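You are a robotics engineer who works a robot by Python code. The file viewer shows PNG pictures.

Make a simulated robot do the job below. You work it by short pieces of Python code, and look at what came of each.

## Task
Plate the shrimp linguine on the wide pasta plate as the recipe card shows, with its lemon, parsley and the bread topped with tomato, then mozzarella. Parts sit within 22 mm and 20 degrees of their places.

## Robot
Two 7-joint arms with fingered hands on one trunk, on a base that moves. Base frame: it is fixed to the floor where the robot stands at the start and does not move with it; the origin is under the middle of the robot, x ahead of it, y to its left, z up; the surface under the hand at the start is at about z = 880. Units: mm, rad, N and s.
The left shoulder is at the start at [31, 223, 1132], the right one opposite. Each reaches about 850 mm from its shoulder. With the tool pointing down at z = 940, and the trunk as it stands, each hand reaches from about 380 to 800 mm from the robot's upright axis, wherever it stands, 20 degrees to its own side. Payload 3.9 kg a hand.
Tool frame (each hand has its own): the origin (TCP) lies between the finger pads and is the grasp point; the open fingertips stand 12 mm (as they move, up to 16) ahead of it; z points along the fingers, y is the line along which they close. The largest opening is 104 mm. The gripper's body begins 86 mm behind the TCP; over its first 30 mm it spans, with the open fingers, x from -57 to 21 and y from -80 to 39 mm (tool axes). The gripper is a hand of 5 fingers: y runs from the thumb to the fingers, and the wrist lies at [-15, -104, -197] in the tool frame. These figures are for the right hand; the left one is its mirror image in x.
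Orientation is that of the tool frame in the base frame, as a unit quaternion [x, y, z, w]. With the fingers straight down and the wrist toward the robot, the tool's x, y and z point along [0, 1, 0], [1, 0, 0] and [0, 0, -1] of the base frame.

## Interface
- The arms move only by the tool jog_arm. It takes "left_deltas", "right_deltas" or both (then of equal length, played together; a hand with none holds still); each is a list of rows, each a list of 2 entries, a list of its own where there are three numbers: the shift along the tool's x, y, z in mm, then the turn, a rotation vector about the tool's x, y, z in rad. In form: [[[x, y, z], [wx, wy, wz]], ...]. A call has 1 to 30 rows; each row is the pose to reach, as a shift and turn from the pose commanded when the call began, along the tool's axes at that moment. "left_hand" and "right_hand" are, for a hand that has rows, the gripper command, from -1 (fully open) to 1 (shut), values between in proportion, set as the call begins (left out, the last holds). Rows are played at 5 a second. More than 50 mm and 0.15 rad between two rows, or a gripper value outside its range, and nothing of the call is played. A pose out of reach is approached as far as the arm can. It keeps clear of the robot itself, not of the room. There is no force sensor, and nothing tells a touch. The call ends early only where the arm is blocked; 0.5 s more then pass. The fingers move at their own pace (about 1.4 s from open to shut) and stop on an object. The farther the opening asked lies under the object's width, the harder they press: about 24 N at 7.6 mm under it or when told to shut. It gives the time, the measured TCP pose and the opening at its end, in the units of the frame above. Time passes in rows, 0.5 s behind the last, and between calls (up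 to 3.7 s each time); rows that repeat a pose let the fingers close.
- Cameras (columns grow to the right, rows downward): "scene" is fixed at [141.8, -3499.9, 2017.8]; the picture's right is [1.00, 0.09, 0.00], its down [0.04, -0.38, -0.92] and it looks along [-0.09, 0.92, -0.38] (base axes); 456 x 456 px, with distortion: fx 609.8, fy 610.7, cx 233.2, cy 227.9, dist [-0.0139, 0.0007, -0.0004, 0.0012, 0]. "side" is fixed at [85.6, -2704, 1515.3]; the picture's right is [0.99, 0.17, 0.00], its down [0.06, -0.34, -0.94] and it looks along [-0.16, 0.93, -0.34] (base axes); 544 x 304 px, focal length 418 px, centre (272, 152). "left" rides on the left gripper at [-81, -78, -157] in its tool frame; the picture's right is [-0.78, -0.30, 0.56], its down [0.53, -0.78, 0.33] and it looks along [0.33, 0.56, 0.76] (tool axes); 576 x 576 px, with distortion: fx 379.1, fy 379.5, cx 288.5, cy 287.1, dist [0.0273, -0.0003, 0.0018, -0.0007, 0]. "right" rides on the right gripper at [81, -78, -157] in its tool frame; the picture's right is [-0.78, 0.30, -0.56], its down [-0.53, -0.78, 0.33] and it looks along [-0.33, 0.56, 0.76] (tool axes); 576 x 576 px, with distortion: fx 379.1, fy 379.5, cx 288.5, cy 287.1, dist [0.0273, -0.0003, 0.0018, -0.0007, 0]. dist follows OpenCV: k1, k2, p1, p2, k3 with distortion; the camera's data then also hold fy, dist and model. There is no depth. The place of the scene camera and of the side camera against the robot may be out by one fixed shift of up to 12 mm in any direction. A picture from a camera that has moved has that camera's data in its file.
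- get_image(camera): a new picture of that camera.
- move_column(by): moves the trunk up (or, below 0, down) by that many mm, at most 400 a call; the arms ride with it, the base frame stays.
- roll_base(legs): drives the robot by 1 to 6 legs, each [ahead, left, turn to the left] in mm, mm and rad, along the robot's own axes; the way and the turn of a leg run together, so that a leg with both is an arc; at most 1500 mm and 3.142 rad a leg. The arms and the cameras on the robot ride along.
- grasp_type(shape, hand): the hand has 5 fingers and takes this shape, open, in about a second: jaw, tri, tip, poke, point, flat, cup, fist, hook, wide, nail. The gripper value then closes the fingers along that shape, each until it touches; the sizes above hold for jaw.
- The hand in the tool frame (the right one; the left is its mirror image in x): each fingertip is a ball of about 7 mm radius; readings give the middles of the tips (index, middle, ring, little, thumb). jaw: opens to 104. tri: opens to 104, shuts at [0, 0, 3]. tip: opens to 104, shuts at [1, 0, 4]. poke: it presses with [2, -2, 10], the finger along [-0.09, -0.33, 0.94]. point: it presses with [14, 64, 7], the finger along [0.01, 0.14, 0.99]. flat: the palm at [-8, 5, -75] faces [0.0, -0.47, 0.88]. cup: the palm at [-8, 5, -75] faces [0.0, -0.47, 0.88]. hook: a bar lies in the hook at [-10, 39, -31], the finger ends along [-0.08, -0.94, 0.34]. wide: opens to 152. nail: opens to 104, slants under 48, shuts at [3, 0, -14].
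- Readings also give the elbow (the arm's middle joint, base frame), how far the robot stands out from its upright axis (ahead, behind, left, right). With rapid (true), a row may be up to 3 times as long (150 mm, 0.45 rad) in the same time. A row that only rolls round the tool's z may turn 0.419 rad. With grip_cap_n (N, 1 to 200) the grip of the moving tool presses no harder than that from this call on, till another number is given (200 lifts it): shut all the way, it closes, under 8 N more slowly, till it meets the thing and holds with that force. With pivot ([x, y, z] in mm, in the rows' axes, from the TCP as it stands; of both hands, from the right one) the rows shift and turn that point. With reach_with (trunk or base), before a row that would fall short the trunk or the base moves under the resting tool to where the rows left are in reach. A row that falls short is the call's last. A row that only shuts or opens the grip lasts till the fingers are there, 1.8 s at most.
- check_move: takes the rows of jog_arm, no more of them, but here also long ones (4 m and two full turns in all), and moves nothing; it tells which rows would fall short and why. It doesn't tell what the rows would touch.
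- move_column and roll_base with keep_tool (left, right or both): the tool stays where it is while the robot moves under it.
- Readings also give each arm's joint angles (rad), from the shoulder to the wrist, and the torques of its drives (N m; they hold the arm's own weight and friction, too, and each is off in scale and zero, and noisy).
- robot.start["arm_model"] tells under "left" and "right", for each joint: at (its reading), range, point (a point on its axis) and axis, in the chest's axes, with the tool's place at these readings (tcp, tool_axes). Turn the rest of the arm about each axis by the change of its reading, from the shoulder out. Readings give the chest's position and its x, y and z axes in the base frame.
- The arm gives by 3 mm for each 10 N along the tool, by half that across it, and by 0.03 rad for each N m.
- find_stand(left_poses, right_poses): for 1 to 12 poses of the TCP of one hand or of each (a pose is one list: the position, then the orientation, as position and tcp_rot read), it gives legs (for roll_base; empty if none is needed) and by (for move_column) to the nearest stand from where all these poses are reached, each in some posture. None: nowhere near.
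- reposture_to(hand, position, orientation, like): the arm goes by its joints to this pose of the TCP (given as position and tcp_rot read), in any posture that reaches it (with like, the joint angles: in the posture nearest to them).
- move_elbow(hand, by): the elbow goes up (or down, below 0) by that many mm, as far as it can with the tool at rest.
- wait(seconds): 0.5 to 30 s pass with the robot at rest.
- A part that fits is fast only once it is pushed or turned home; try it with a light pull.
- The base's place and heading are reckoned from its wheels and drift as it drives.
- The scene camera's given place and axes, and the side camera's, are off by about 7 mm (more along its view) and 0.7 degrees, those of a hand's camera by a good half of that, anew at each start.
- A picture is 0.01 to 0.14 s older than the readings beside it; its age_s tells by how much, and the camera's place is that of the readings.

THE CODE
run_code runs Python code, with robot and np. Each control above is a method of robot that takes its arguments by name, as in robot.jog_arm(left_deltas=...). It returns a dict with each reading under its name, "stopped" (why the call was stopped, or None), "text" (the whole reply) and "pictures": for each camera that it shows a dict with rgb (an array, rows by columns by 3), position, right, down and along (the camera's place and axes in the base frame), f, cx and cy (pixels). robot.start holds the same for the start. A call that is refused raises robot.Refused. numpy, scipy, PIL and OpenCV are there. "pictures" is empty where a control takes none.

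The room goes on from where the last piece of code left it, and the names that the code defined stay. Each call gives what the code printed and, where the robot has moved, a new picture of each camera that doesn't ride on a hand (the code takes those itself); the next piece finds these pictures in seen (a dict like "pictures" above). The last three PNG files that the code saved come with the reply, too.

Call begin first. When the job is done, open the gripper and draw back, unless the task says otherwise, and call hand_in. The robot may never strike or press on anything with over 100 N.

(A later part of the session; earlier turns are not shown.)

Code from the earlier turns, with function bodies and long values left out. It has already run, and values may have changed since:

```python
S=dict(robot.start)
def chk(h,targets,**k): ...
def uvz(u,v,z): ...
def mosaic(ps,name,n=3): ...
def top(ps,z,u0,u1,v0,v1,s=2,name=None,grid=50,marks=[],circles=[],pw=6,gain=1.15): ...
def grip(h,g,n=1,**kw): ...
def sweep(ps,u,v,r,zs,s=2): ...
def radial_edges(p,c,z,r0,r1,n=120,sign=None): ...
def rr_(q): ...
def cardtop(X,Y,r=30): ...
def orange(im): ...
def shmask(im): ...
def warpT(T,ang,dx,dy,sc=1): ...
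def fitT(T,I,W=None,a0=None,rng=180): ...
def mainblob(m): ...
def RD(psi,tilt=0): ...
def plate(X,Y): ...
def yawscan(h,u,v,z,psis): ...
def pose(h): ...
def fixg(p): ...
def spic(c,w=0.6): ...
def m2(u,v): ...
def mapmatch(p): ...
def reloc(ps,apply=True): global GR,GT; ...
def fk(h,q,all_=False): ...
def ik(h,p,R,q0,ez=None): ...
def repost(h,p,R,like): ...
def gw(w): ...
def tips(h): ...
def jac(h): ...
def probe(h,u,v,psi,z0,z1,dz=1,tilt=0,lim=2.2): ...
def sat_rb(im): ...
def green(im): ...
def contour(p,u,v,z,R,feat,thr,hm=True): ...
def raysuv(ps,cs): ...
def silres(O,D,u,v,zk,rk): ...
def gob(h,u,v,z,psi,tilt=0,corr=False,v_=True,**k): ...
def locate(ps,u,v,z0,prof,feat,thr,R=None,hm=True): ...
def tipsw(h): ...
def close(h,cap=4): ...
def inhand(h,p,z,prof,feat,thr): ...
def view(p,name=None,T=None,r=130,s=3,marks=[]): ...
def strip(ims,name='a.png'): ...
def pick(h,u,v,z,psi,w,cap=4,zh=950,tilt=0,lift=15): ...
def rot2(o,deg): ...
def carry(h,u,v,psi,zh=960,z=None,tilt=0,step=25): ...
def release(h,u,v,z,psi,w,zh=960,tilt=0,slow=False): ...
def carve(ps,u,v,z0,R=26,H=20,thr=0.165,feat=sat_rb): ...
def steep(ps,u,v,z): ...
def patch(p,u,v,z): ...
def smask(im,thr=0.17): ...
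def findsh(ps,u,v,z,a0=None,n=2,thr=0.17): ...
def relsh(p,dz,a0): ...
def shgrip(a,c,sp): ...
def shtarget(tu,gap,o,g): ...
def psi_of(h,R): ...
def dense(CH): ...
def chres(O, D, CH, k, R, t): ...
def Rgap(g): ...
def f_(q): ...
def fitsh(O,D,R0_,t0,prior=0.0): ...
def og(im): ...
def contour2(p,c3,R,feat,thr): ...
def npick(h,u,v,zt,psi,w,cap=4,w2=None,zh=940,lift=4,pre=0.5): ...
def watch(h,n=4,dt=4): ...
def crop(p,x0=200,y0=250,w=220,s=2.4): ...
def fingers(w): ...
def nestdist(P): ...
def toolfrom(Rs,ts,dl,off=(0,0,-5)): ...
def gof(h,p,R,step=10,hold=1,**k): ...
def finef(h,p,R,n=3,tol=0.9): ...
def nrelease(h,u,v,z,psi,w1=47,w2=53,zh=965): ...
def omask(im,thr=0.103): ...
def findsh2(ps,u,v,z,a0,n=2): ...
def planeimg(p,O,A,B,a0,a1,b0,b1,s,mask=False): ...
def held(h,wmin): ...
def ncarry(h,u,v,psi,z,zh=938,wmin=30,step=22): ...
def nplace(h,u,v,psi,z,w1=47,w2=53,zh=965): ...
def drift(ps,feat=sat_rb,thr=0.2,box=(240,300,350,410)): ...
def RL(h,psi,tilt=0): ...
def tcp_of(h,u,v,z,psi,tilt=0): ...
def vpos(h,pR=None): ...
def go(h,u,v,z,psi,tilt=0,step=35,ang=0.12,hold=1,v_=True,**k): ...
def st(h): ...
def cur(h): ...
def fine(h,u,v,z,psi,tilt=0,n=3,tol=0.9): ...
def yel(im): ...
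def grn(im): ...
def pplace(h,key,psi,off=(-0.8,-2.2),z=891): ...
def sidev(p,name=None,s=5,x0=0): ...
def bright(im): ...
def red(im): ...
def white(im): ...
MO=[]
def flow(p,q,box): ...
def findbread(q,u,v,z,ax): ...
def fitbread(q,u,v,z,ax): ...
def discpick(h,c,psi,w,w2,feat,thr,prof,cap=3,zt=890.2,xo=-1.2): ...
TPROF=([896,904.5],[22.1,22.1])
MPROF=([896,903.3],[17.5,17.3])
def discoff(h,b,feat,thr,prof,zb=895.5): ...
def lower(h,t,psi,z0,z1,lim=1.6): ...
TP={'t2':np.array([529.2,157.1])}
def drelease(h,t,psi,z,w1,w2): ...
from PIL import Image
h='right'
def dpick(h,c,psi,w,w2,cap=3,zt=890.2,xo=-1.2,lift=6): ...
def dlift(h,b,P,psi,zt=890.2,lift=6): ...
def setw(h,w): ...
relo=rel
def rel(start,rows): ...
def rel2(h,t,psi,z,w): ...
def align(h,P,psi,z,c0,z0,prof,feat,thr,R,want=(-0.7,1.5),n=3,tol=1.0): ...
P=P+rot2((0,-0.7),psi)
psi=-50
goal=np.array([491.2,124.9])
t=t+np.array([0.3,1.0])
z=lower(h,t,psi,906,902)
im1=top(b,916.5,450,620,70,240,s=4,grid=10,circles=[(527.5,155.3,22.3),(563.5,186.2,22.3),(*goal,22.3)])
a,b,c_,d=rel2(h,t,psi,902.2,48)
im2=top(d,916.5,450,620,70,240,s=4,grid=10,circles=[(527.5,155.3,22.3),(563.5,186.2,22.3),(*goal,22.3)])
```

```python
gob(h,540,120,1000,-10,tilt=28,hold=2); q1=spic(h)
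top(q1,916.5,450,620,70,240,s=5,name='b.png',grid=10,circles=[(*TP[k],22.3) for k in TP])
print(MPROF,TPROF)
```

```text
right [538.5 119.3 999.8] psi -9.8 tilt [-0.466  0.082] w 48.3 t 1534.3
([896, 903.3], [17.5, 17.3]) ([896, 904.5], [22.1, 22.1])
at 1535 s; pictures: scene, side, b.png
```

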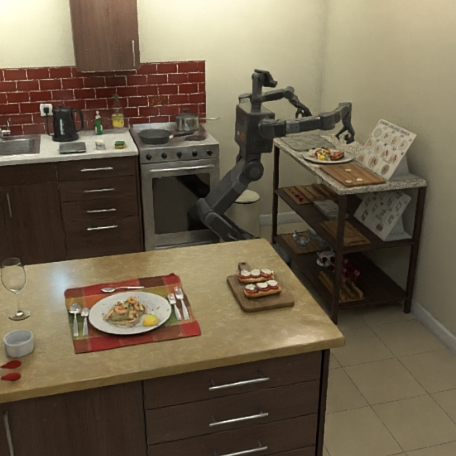

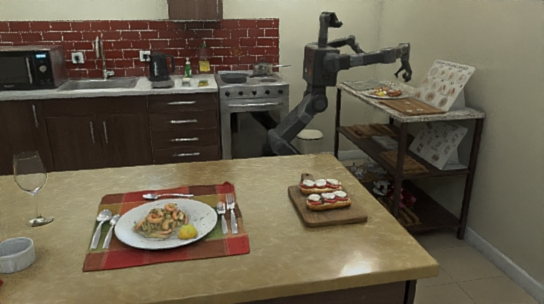

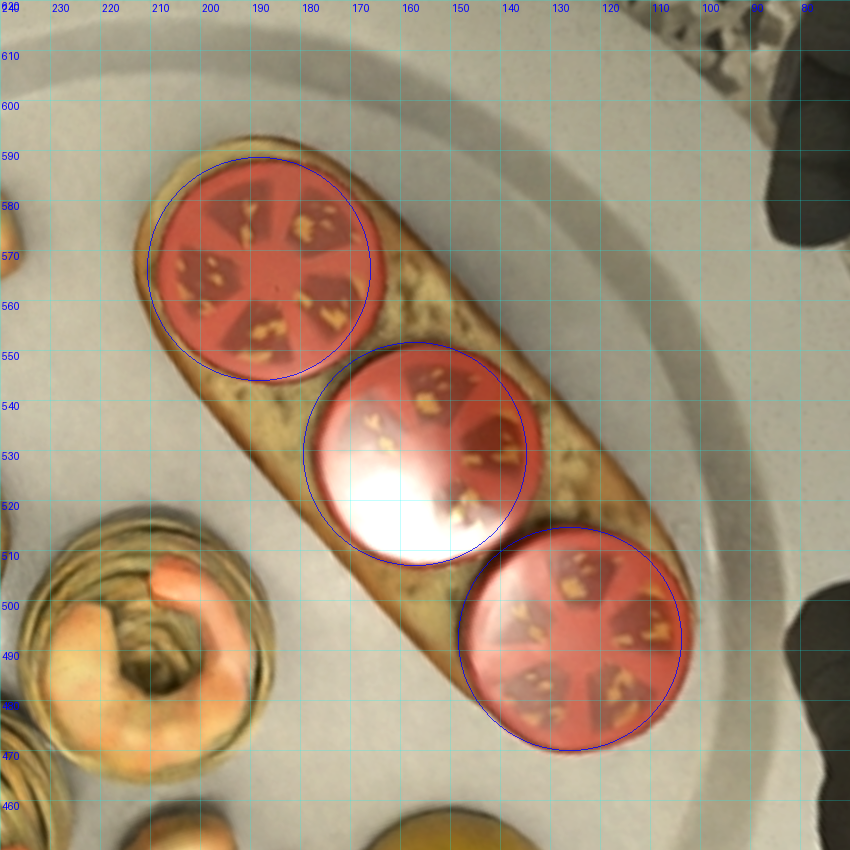

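```python
MG={'t1':np.array([565.2,186.3]),'t2':np.array([528.5,155.2]),'t3':np.array([491.8,124.9])}
psi=-45
gob(h,500,20,985,-35,v_=False,hold=0)
c0=MO[0].copy(); P=c0+rot2((0.7,-1.4),psi)
gob(h,*P,960,psi,hold=2); setw(h,44)
gob(h,*P,925,psi,step=8,hold=2); fine(h,*P,925,psi); q0=spic(h)
o,c=relo(h,q0,c0,895.5,MPROF,white,0.55,R=24)
P,q=align(h,P,psi,901,c0,895.5,MPROF,white,0.55,24,want=(-0.5,1.2))
mosaic([crop(q0),crop(q)],'a.png')
top(q0,902,c0[0]-30,c0[0]+30,c0[1]-30,c0[1]+30,s=8,name='b.png',grid=10,circles=[(*c,17.5)])
```

```text
right [ 467.5 -138.9  959.9] psi -44.8 tilt [-0.001  0.004] w 48.3 t 1538.3
setw 44.1 [1.0, 29.5, -13.7] [2.3, -28.7, -14.8]
right [ 468.  -138.9  925.3] psi -44.8 tilt [-0.001  0.004] w 44.1 t 1541.0
located [ 468.9 -136.5] n 67 med 0.65
rel [-1.   0.4] z 924.3
located [ 469.5 -138.6] n 61 med 0.9
rel [ 1.9 -0.7] z 901.0
located [ 468.7 -135.6] n 60 med 0.84
rel [-4.   1.9] z 900.9
located [ 468.2 -135.9] n 62 med 1.0
rel [0.1 1.2] z 901.0
at 1549 s; pictures: scene, side, a.png, b.png
```

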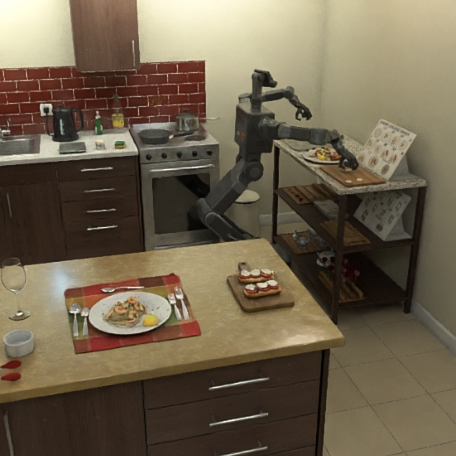

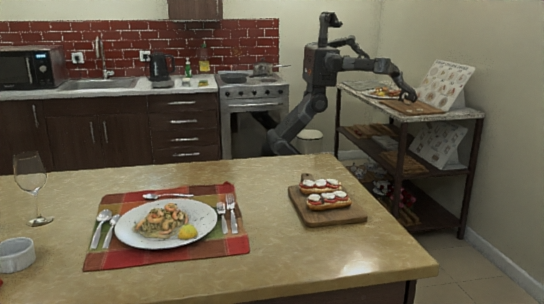

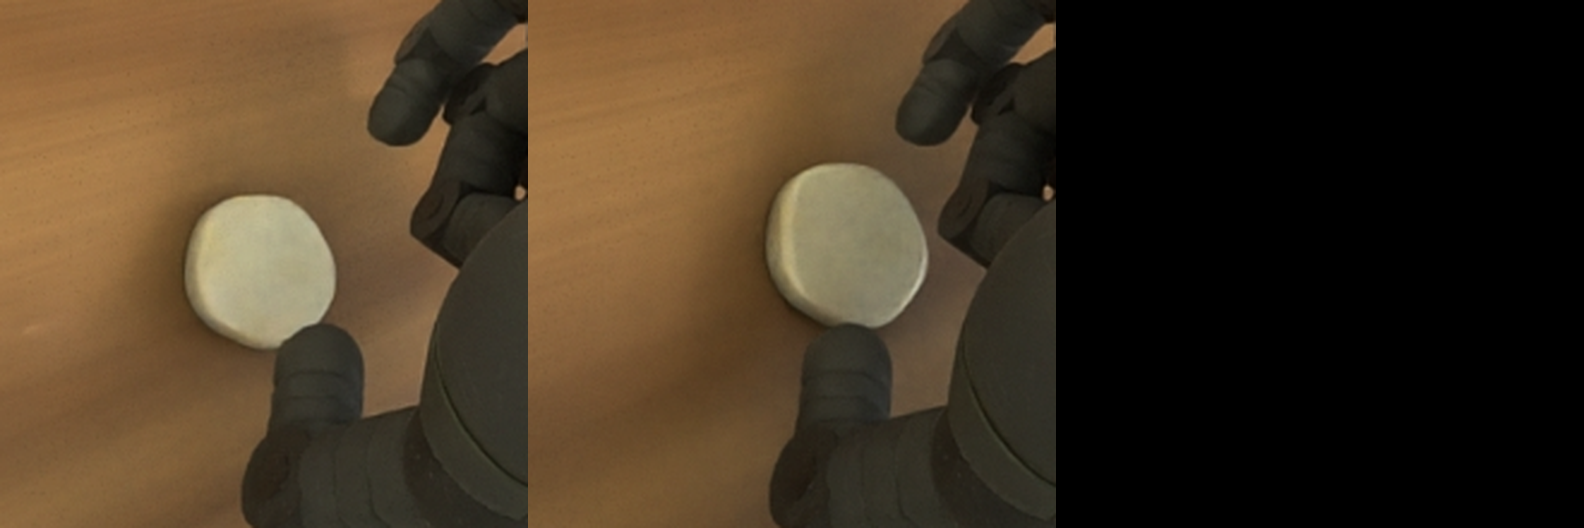

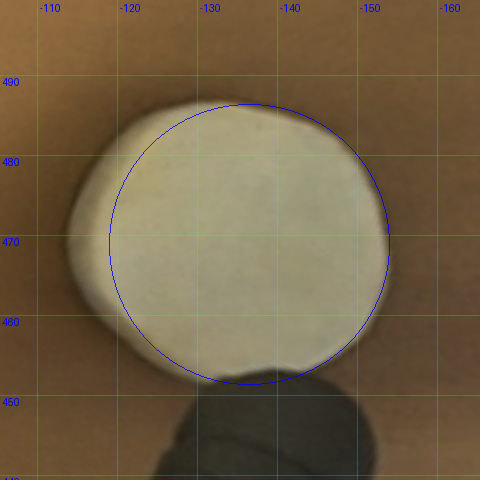

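```python
def mpick(h,P,psi,wmax=38):
    gob(h,*P,893,psi,step=1.5,hold=2)
    gob(h,*P,889.5,psi,step=1.2,hold=2); a=spic(h,0)
    close(h,3); st(h); b=spic(h,0)
    if S[h+'_grip_width']<wmax:
        gob(h,*P,896.2,psi,step=2); ws=[spic(h)]+watch(h,2,3)
        print([flow(b,x_,(250,305,330,385)) for x_ in ws])
        mosaic([crop(x_) for x_ in [a,b,ws[-1]]],'a.png')
        return b,discoff(h,b,white,0.55,MPROF)
    mosaic([crop(x_) for x_ in [a,b]],'a.png'); return b,None
b,o=mpick(h,P,psi)
```

```text
right [ 467.5 -137.3  891.2] psi -44.9 tilt [-0.     0.002] w 44.1 t 1550.3
right [ 468.4 -137.7  888.7] psi -45.1 tilt [0.002 0.   ] w 44.1 t 1551.4
w 32.8 1552.8
w 31.2 1553.1
[[1.9, 21.7, -14.2], [-9.3, -3.9, -53.5], [-25.6, -5.6, -60.9], [-36.8, -6.8, -65.9], [0.9, -23.8, -15.3]]
right [ 468.6 -136.8  889.3] psi -44.9 tilt [0.002 0.002] w 31.2 t 1553.1
right [ 468.1 -137.2  896.1] psi -45.0 tilt [-0.002  0.002] w 31.2 t 1554.4
1558.0 31.2 [2.2, 23.0, -13.5] [0.9, -23.8, -15.3]
1561.0 31.2 [2.2, 23.0, -13.5] [0.9, -23.8, -15.3]
[array([-0.1, -0.3]), array([-0.4, -0.3]), array([-0.3, -0.3])]
located [ 469.4 -134.1] n 60 med 1.36
in hand [-1.4  2.4]
at 1561 s; pictures: scene, side, a.png
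```

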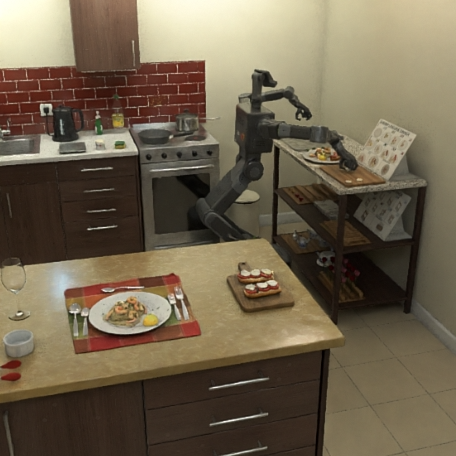

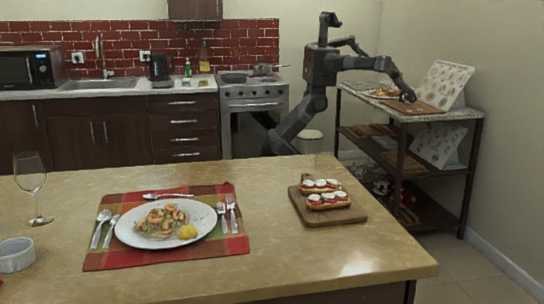

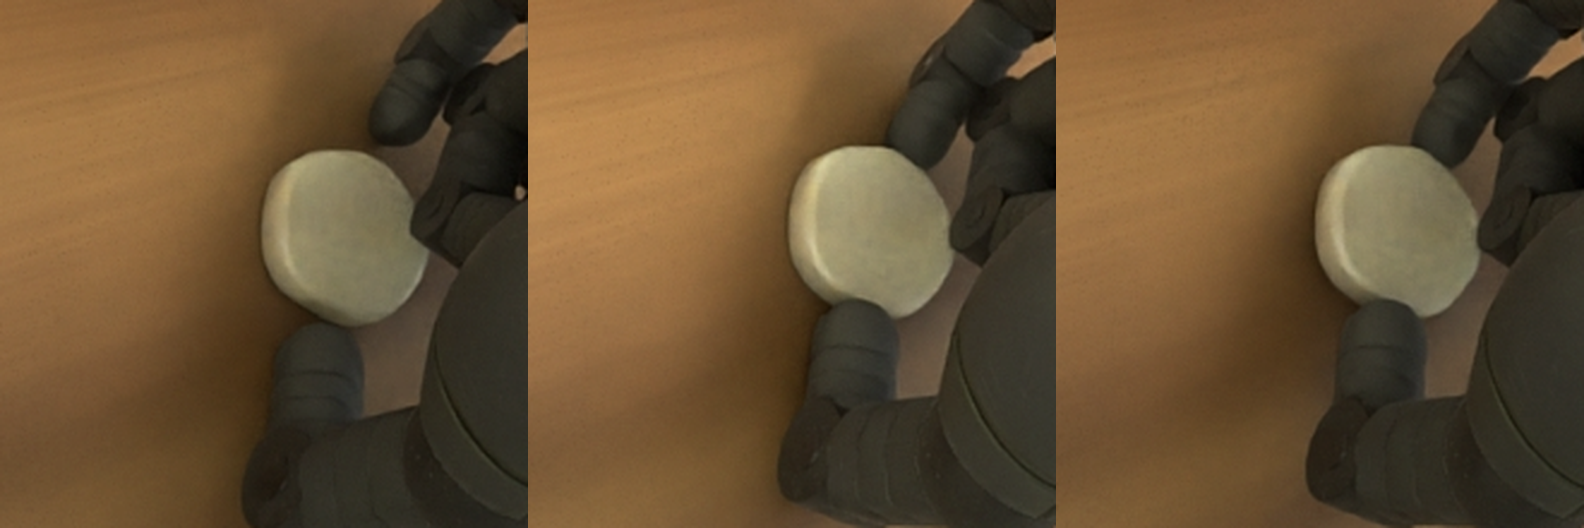

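```python
def mover(h,key,psi,o):
    goal=MG[key]; t=goal-rot2(o,psi)
    q=ncarry(h,*t,psi,916,zh=946,wmin=27)
    gob(h,*t,917,psi,step=2,hold=2); a=spic(h)
    Image.fromarray(a['rgb']).resize((1152,1152),Image.LANCZOS).save('a.png')
    i1=top(a,916.5,450,620,70,240,s=4,grid=10,circles=[(*MG[k],22.3) for k in MG])
    i2=top(a,930,450,620,70,240,s=4,grid=10,circles=[(*goal,17.5)])
    Image.fromarray(np.hstack([i1,i2])).save('b.png')
    return t,a
psi=-35
t,a=mover(h,'t1',psi,(-0.8,1.8))
```

```text
right [564.9 184.7 921.2] psi -35.1 tilt [-0.001 -0.002] w 31.1 t 1568.3
right [564.2 183.7 915.1] psi -35.1 tilt [-0.001 -0.002] w 31.7 t 1569.4
at 1570 s; pictures: scene, side, a.png, b.png
```

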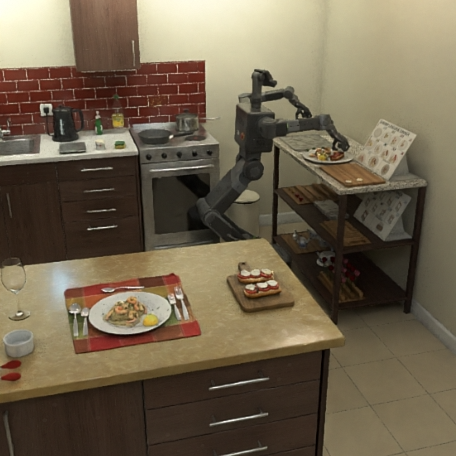

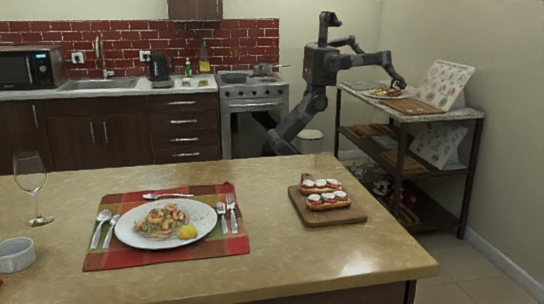

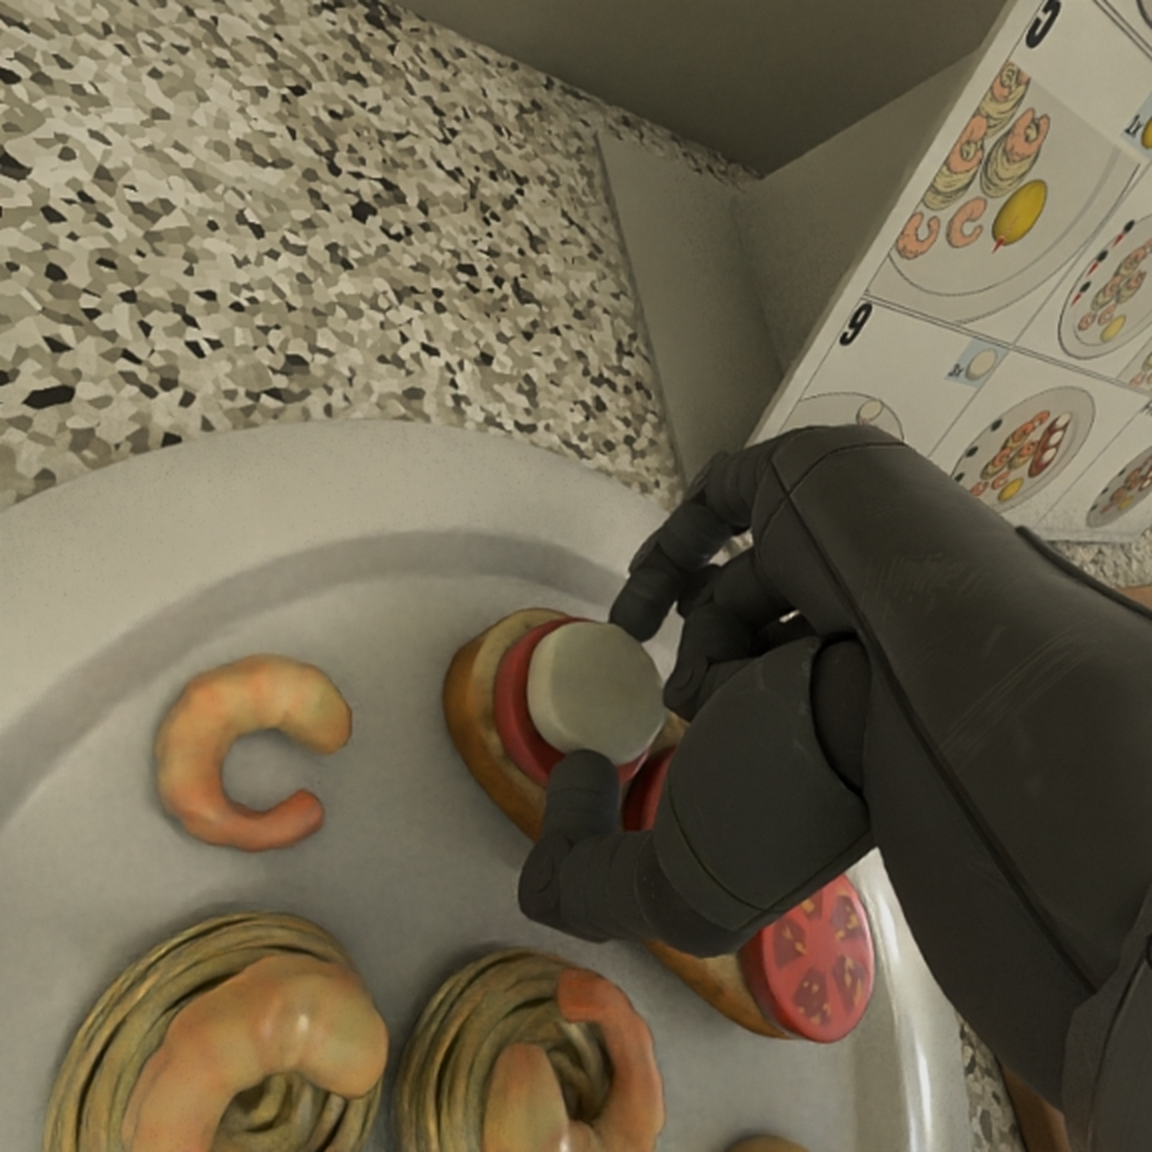

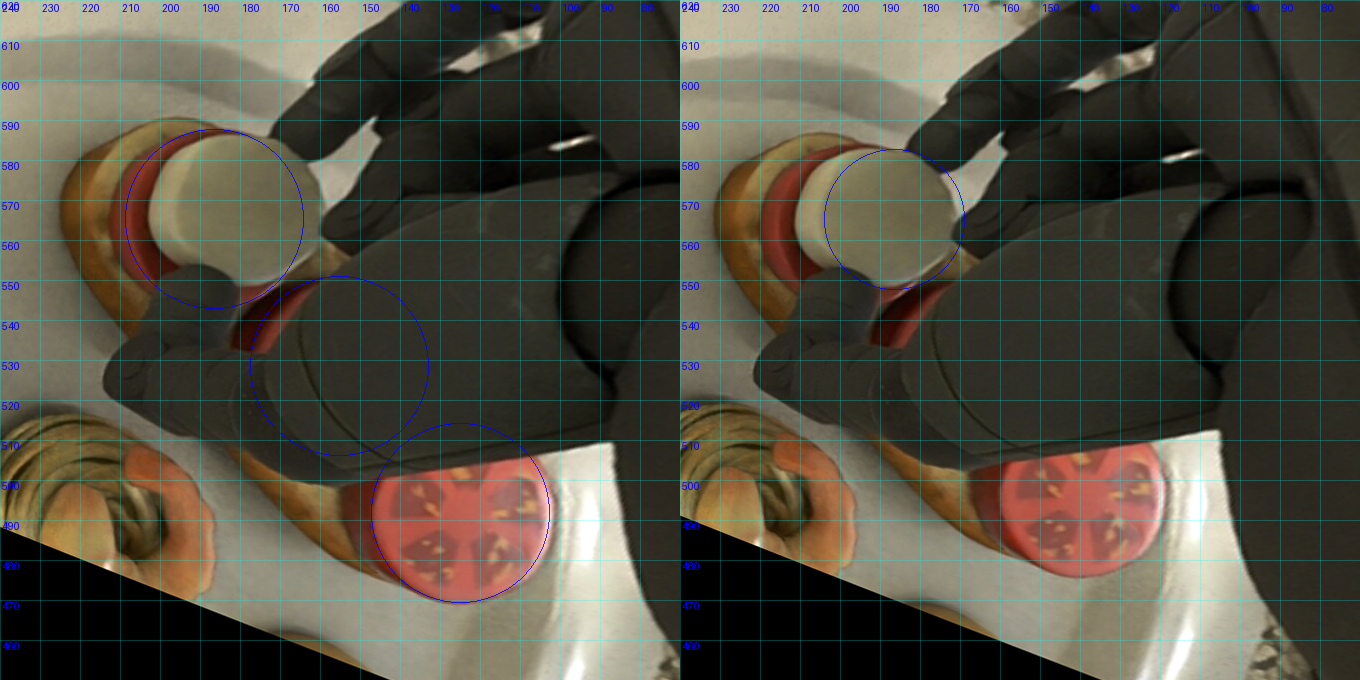

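```python
def mdown(h,t,psi):
    z=lower(h,t,psi,915,912); gob(h,*t,911.3,psi,step=1,hold=2)
    a,b,c_,d=rel2(h,t,psi,911.3,41)
    top(d,924.5,450,620,70,240,s=5,name='b.png',grid=10,circles=[(*MG[k],17.5) for k in MG])
    return a,b,c_,d
r_=mdown(h,t,psi)
```

```text
915.0 -0.1 | 914.0 -2.4 | 913.0 -1.1 | 912.0 -0.2 | 
right [564.4 185.1 910.7] psi -35.1 tilt [-0.001 -0.002] w 31.9 t 1573.7
right [564.3 185.3 910.8] psi -35.1 tilt [ 0.001 -0.004] w 41.6 t 1576.0
[[0.5, 27.6, -14.1], [-9.3, -3.9, -53.5], [-25.6, -5.6, -60.9], [-36.8, -7.4, -67.4], [0.9, -28.3, -15.4]]
at 1582 s; pictures: scene, side, a.png, b.png
```

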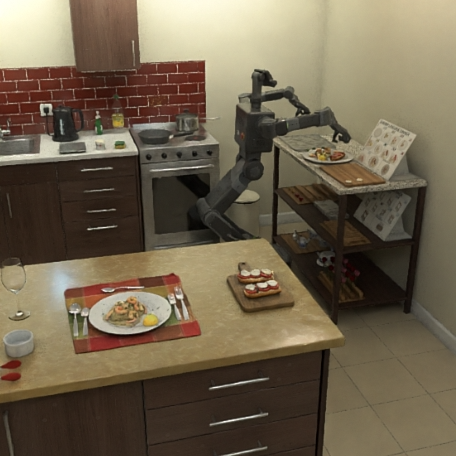

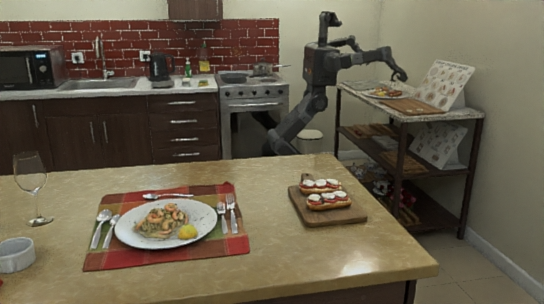

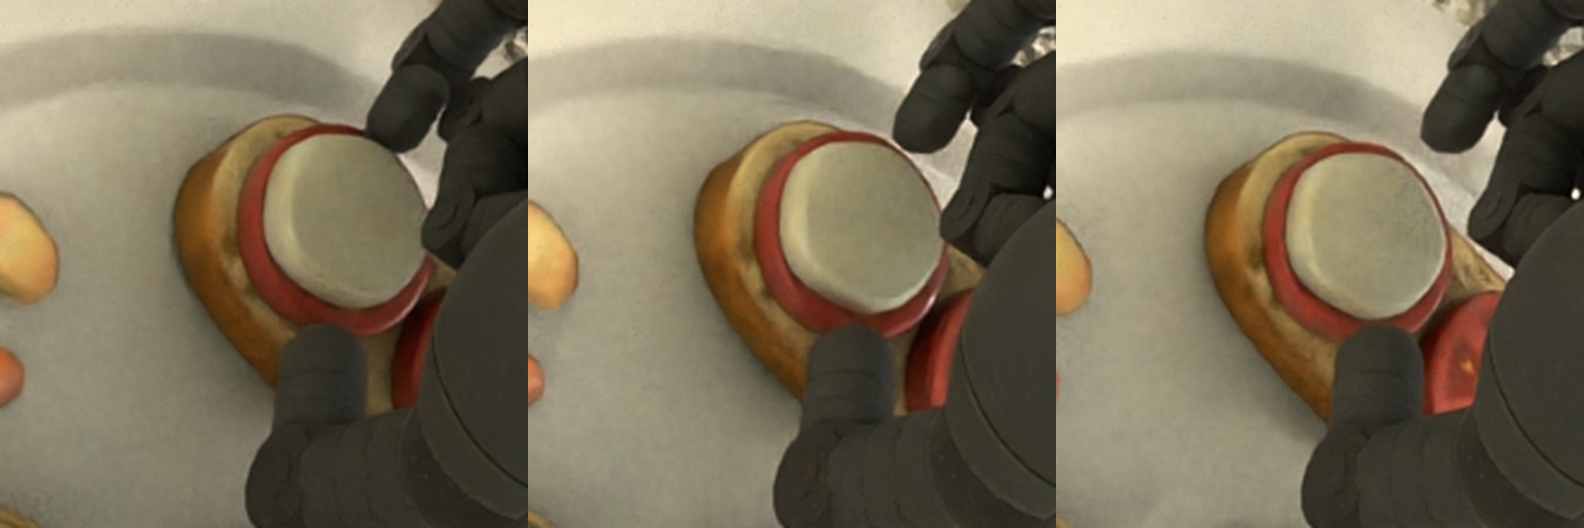

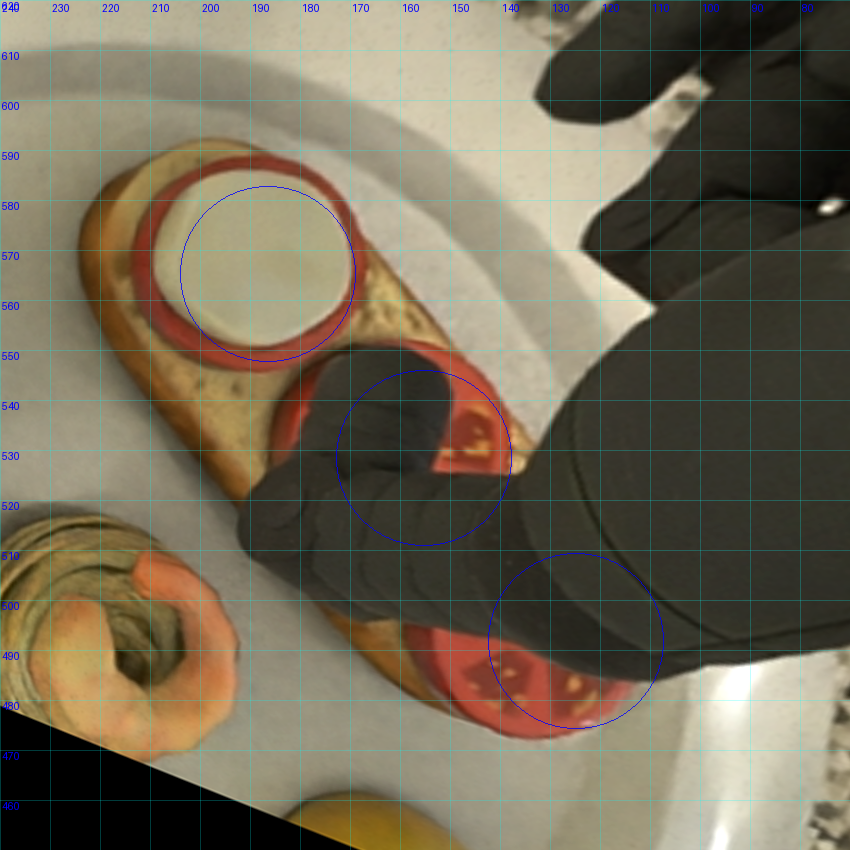

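```python
psi=-45
c0=MO[1].copy(); P=c0+rot2((0.7,-1.4),psi)
print(chk(h,[(uvz(*P,960),RD(psi)),(uvz(*P,889),RD(psi))]))
gob(h,500,20,985,-40,v_=False,hold=0)
gob(h,*P,960,psi,hold=2,grip=gw(48)); setw(h,44)
gob(h,*P,925,psi,step=8,hold=2); fine(h,*P,925,psi); q0=spic(h)
o,c=relo(h,q0,c0,895.5,MPROF,white,0.55,R=24)
Image.fromarray(q0['rgb']).resize((1152,1152),Image.LANCZOS).save('c.png')
top(q0,902,c0[0]-40,c0[0]+40,c0[1]-40,c0[1]+40,s=8,name='b.png',grid=10,circles=[(*c,17.5)])
```

```text
every row is in reach
right fingertips at the last pose, as now bent (base frame): [[564.0, -143.0, 904.0], [532.0, -139.0, 937.0], [523.0, -153.0, 946.0], [517.0, -163.0, 952.0], [513.0, -120.0, 905.0]]
right [ 455.3 -320.6  958.3] psi -44.8 tilt [0.001 0.004] w 49.0 t 1587.4
setw 44.4 [1.0, 29.2, -14.1] [1.1, -29.7, -14.3]
right [ 455.2 -320.4  923.8] psi -44.8 tilt [0.001 0.004] w 44.4 t 1590.1
located [ 455. -318.] n 68 med 0.55
rel [-1.   1.8] z 925.3
at 1592 s; pictures: scene, side, c.png, b.png
```

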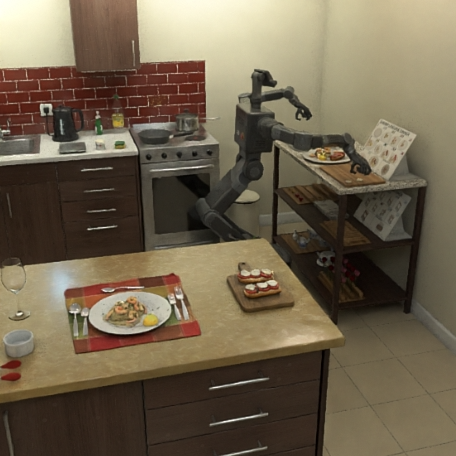

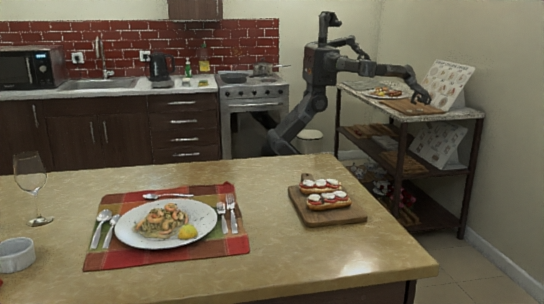

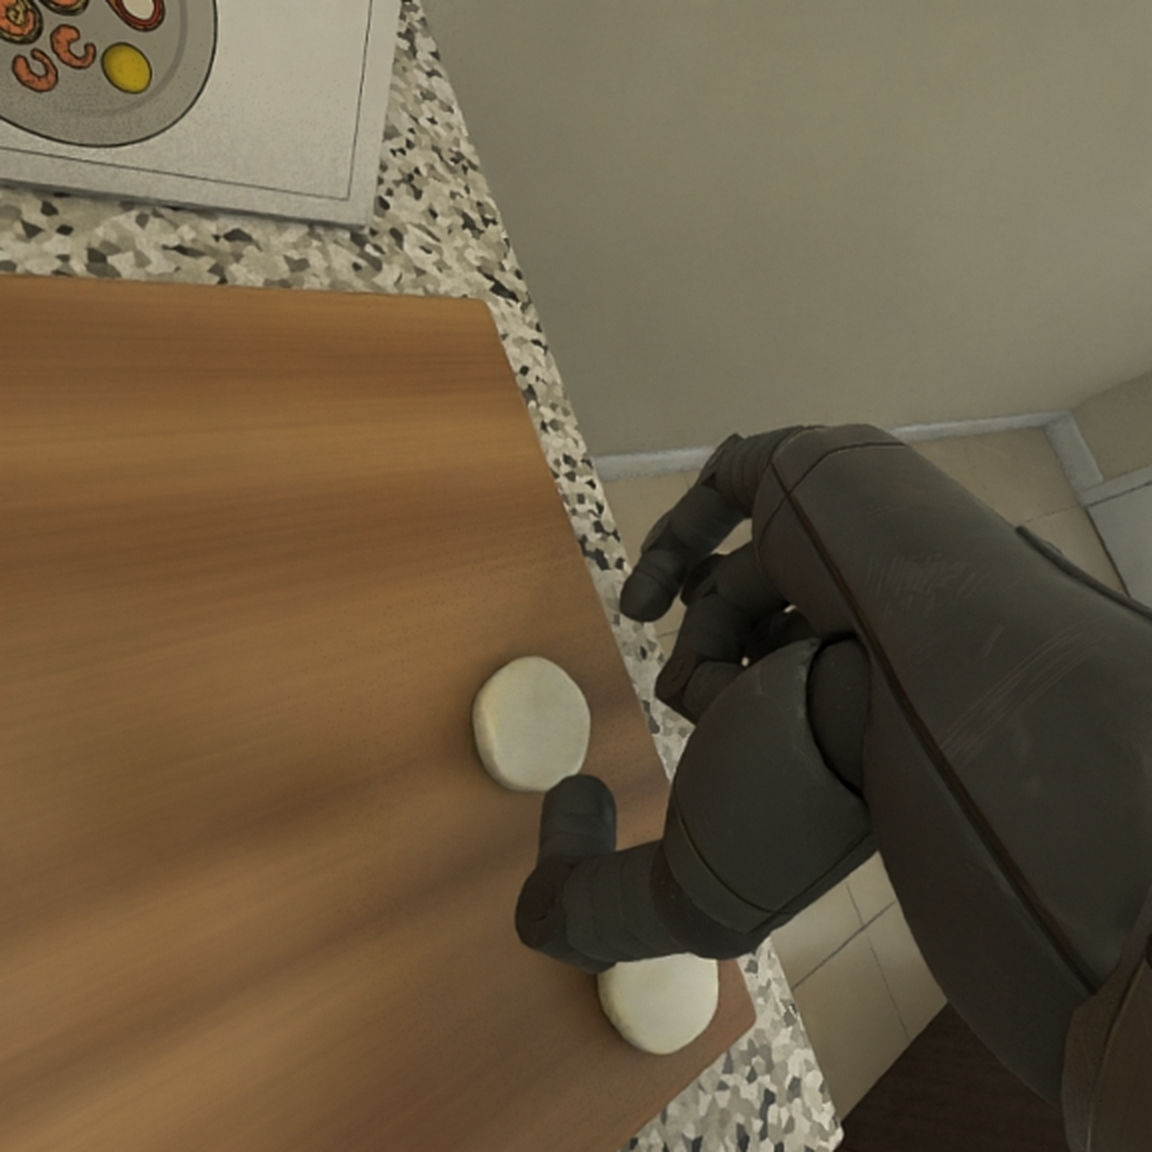

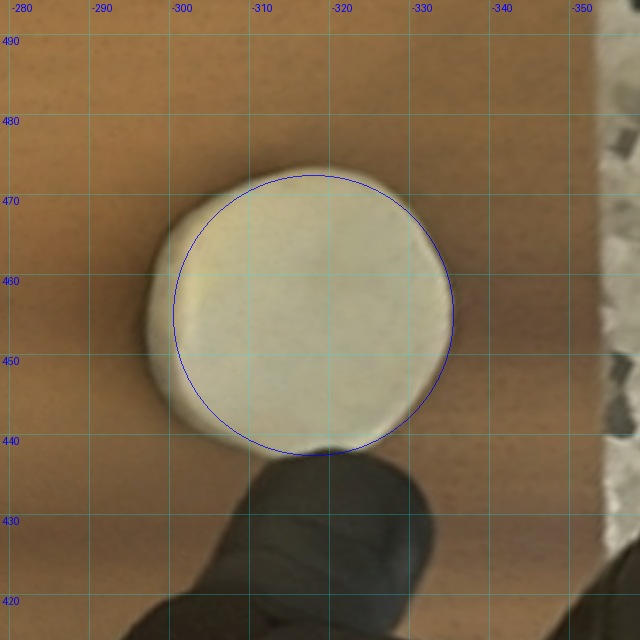

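```python
gob(h,*P,901,psi,step=4,hold=2); q=spic(h)
o,c=relo(h,q,c0,895.5,MPROF,white,0.55,R=24)
mosaic([crop(q)],'b.png')
assert abs(o[0]+0.5)<3 and abs(o[1]-1.2)<3
b,o=mpick(h,P,psi)
```

```text
right [ 454.7 -319.5  900.9] psi -44.8 tilt [0.001 0.004] w 44.4 t 1594.1
located [ 453.5 -321.4] n 67 med 0.82
rel [ 0.5 -2.2] z 901.2
Traceback (most recent call last):
  File "code132", line 4, in <module>
    assert abs(o[0]+0.5)<3 and abs(o[1]-1.2)<3
           ^^^^^^^^^^^^^^^^^^^^^^^^^^^^^^^^^^^
AssertionError
at 1595 s; pictures: scene, side, b.png
```

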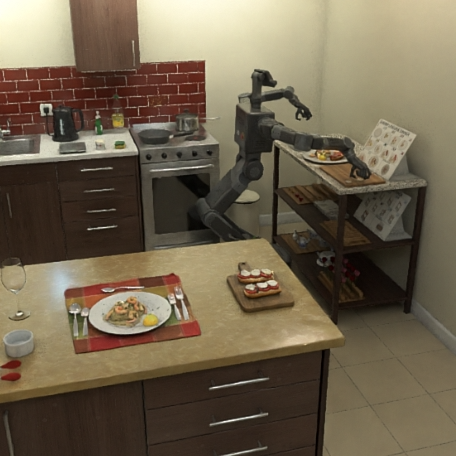

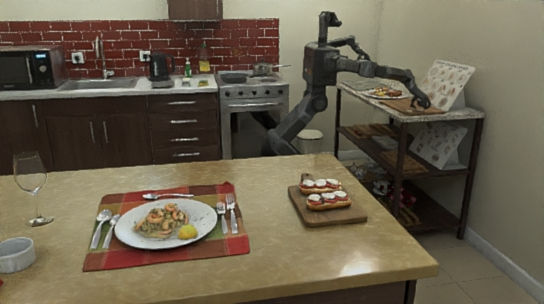

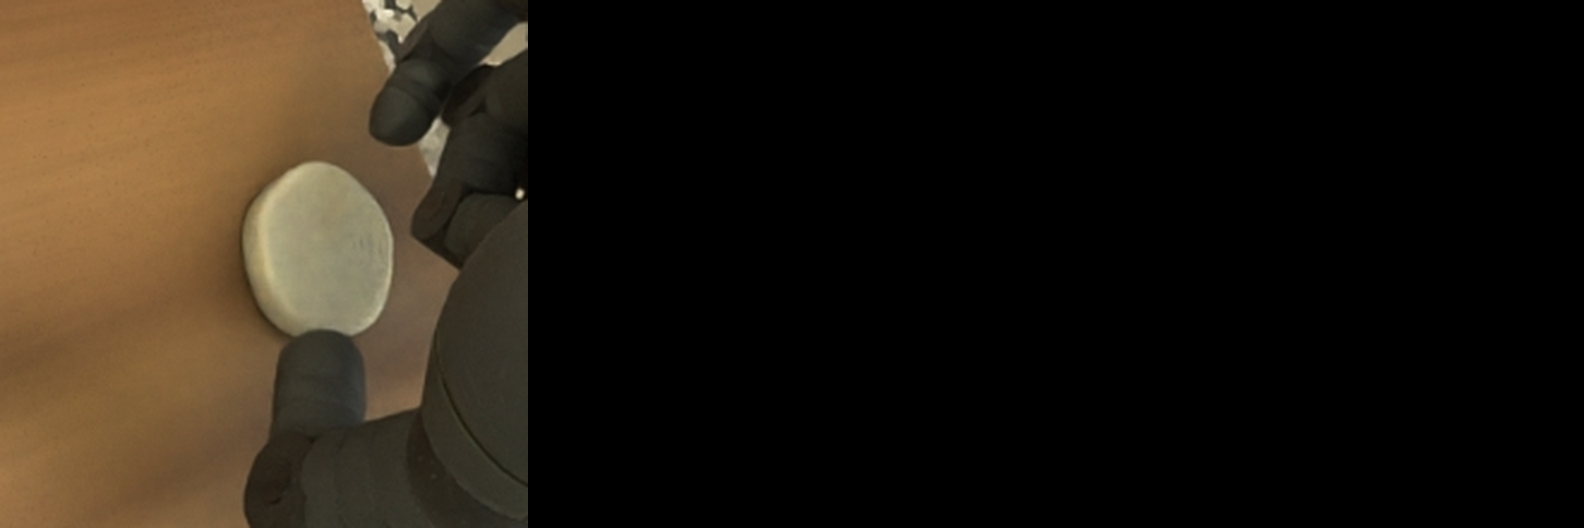

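```python
P=P+rot2((-0.7,0),psi)
b,o=mpick(h,P,psi)
```

```text
right [ 455.  -319.   893.3] psi -44.8 tilt [0.001 0.004] w 44.4 t 1596.4
right [ 453.3 -319.5  889.6] psi -44.8 tilt [0.001 0.004] w 44.4 t 1597.5
w 31.2 1598.9
w 30.8 1599.2
[[1.9, 22.8, -13.9], [-8.7, -3.1, -52.8], [-24.4, -6.4, -59.9], [-36.9, -6.6, -66.1], [2.8, -23.9, -14.9]]
right [ 453.2 -319.3  889.8] psi -44.8 tilt [0.001 0.004] w 30.8 t 1599.2
right [ 453.1 -319.7  896.6] psi -44.8 tilt [0.001 0.004] w 30.7 t 1600.3
1603.9 30.7 [1.9, 22.8, -13.9] [2.2, -24.8, -15.2]
1606.9 30.7 [1.9, 22.8, -13.9] [2.2, -24.8, -15.2]
[array([-0.6,  0. ]), array([-0.7, -0.2]), array([-0.6, -0.2])]
located [ 453.1 -319.8] n 64 med 1.46
in hand [ 0.2 -0.4]
at 1607 s; pictures: scene, side, a.png
```

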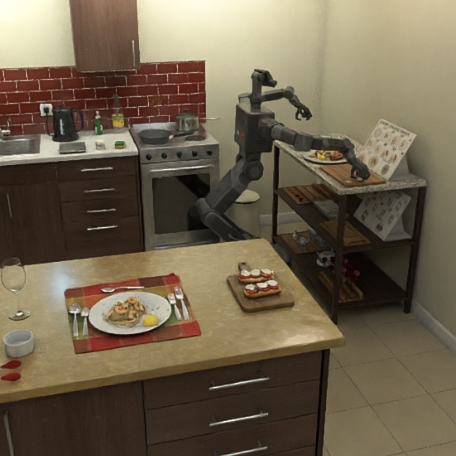

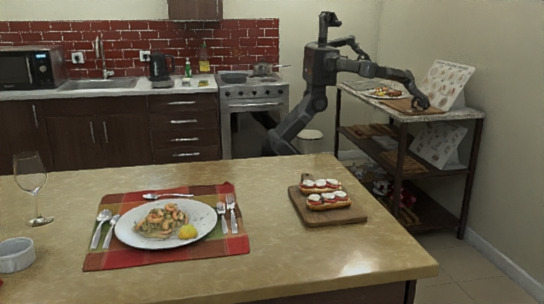

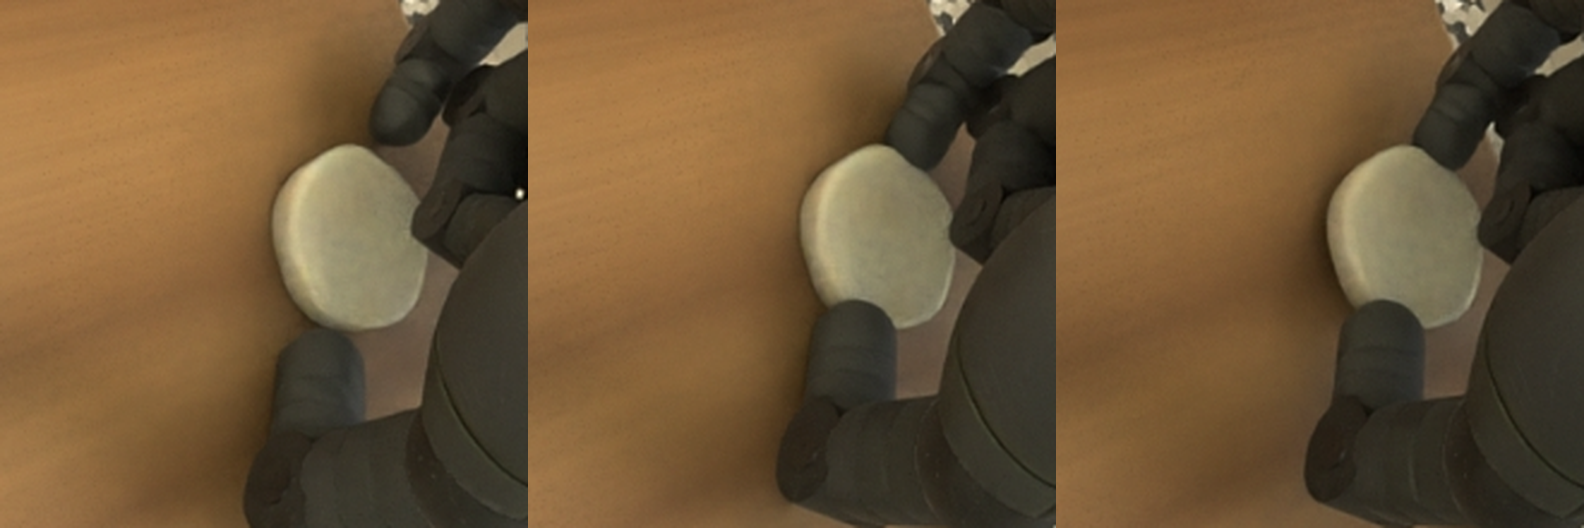

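```python
psi=-20
t,a=mover(h,'t2',psi,(-0.3,0.3))
```

```text
Traceback (most recent call last):
  File "code134", line 2, in <module>
    t,a=mover(h,'t2',psi,(-0.3,0.3))
        ~~~~~^^^^^^^^^^^^^^^^^^^^^^^
  File "code129", line 3, in mover
    q=ncarry(h,*t,psi,916,zh=946,wmin=27)
  File "code55", line 6, in ncarry
    gob(h,u0,v0,zh,p0,step=8,hold=0,v_=False); held(h,wmin)
                                               ~~~~^^^^^^^^
  File "code55", line 3, in held
    if S[h+'_grip_width']<wmin: raise RuntimeError('lost it: width %s'%S[h+'_grip_width'])
                                ^^^^^^^^^^^^^^^^^^^^^^^^^^^^^^^^^^^^^^^^^^^^^^^^^^^^^^^^^^
RuntimeError: lost it: width 23.8
at 1609 s; pictures: scene, side
```

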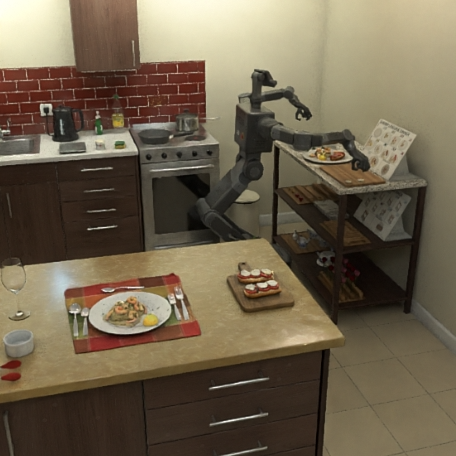

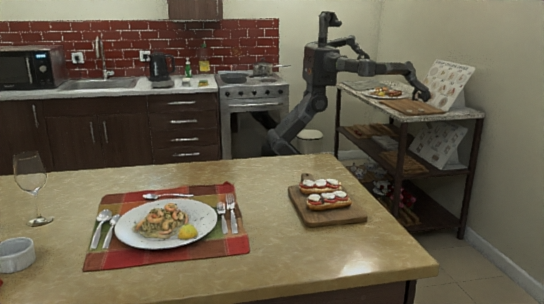

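```python
q=spic(h,0); st(h); print(S[h+'_fingertips'])
Image.fromarray(q['rgb']).resize((1152,1152),Image.LANCZOS).save('c.png')
```

```text
right [ 452.7 -319.7  946.4] psi -44.8 tilt [0.001 0.004] w 23.8 t 1608.8
[[3.1, 16.3, -13.6], [-8.7, -3.8, -48.0], [-25.0, -7.5, -55.8], [-35.3, -7.1, -63.0], [2.5, -20.5, -14.7]]
at 1610 s; pictures: c.png
```

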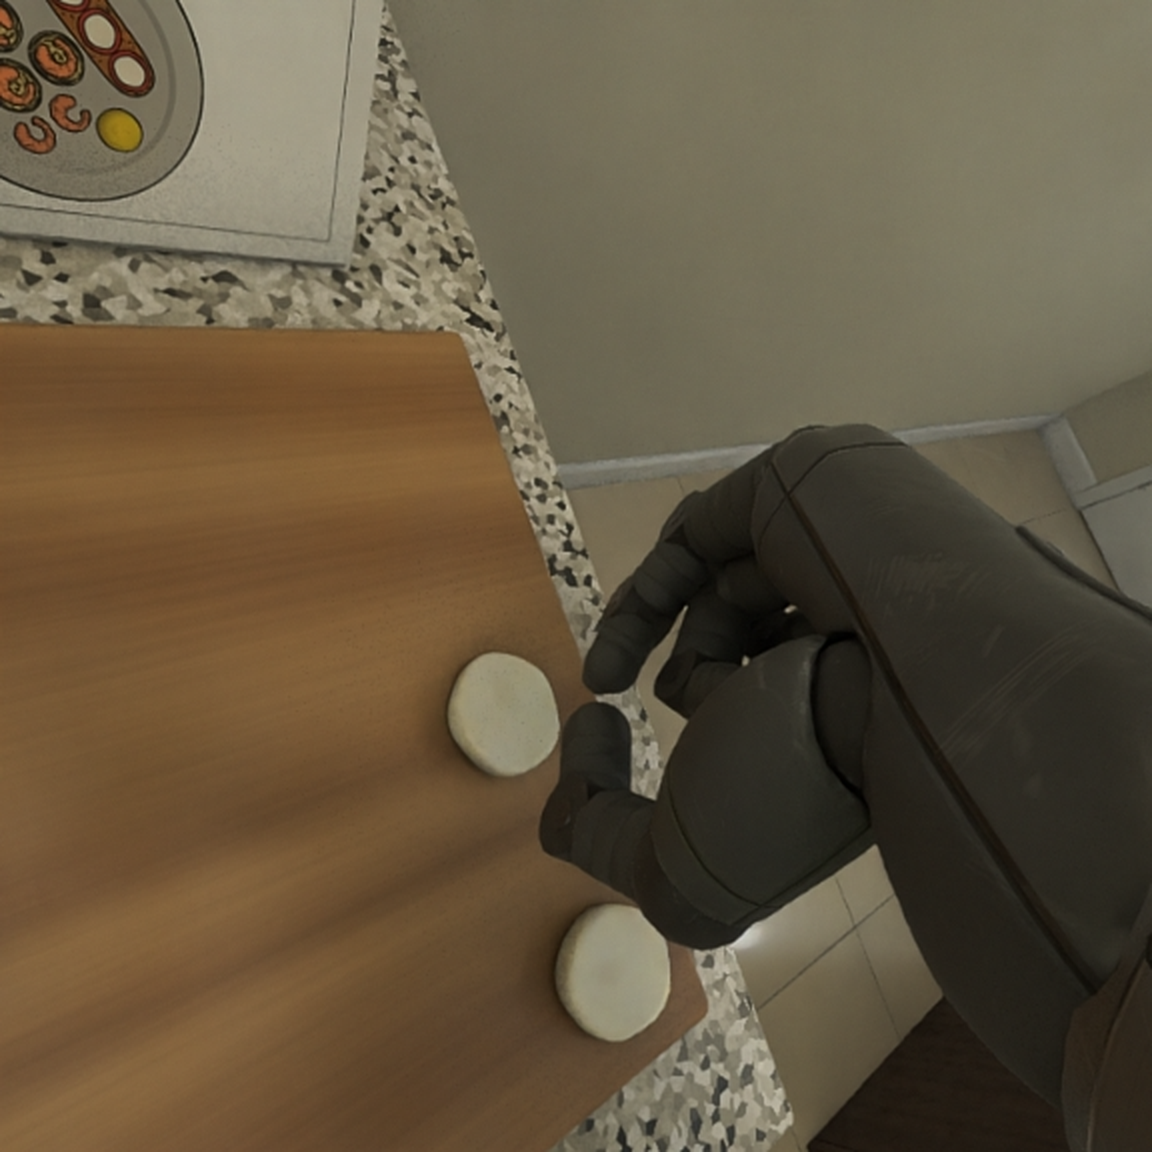

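```python
psi=-45
setw(h,44)
q=spic(h)
c=locate([q],457,-321,895.5,MPROF,white,0.55,R=26,hm=True)
i1=top(q,902.5,420,500,-360,-280,s=8,grid=10,circles=[(*c,17.5)])
gob(h,500,-345,975,-20,tilt=28,hold=2); q2=spic(h)
i2=top(q2,902.5,420,500,-360,-280,s=8,grid=10,circles=[(*c,17.5)])
Image.fromarray(np.hstack([i1,i2])).save('b.png')
Image.fromarray(q2['rgb']).resize((1152,1152),Image.LANCZOS).save('c.png')
```

```text
setw 43.9 [1.2, 28.9, -13.9] [1.6, -30.1, -14.8]
located [ 459.5 -323.4] n 62 med 0.41
right [ 501.4 -343.8  974.4] psi -19.8 tilt [-0.439  0.158] w 43.9 t 1614.4
at 1615 s; pictures: scene, side, b.png, c.png
```

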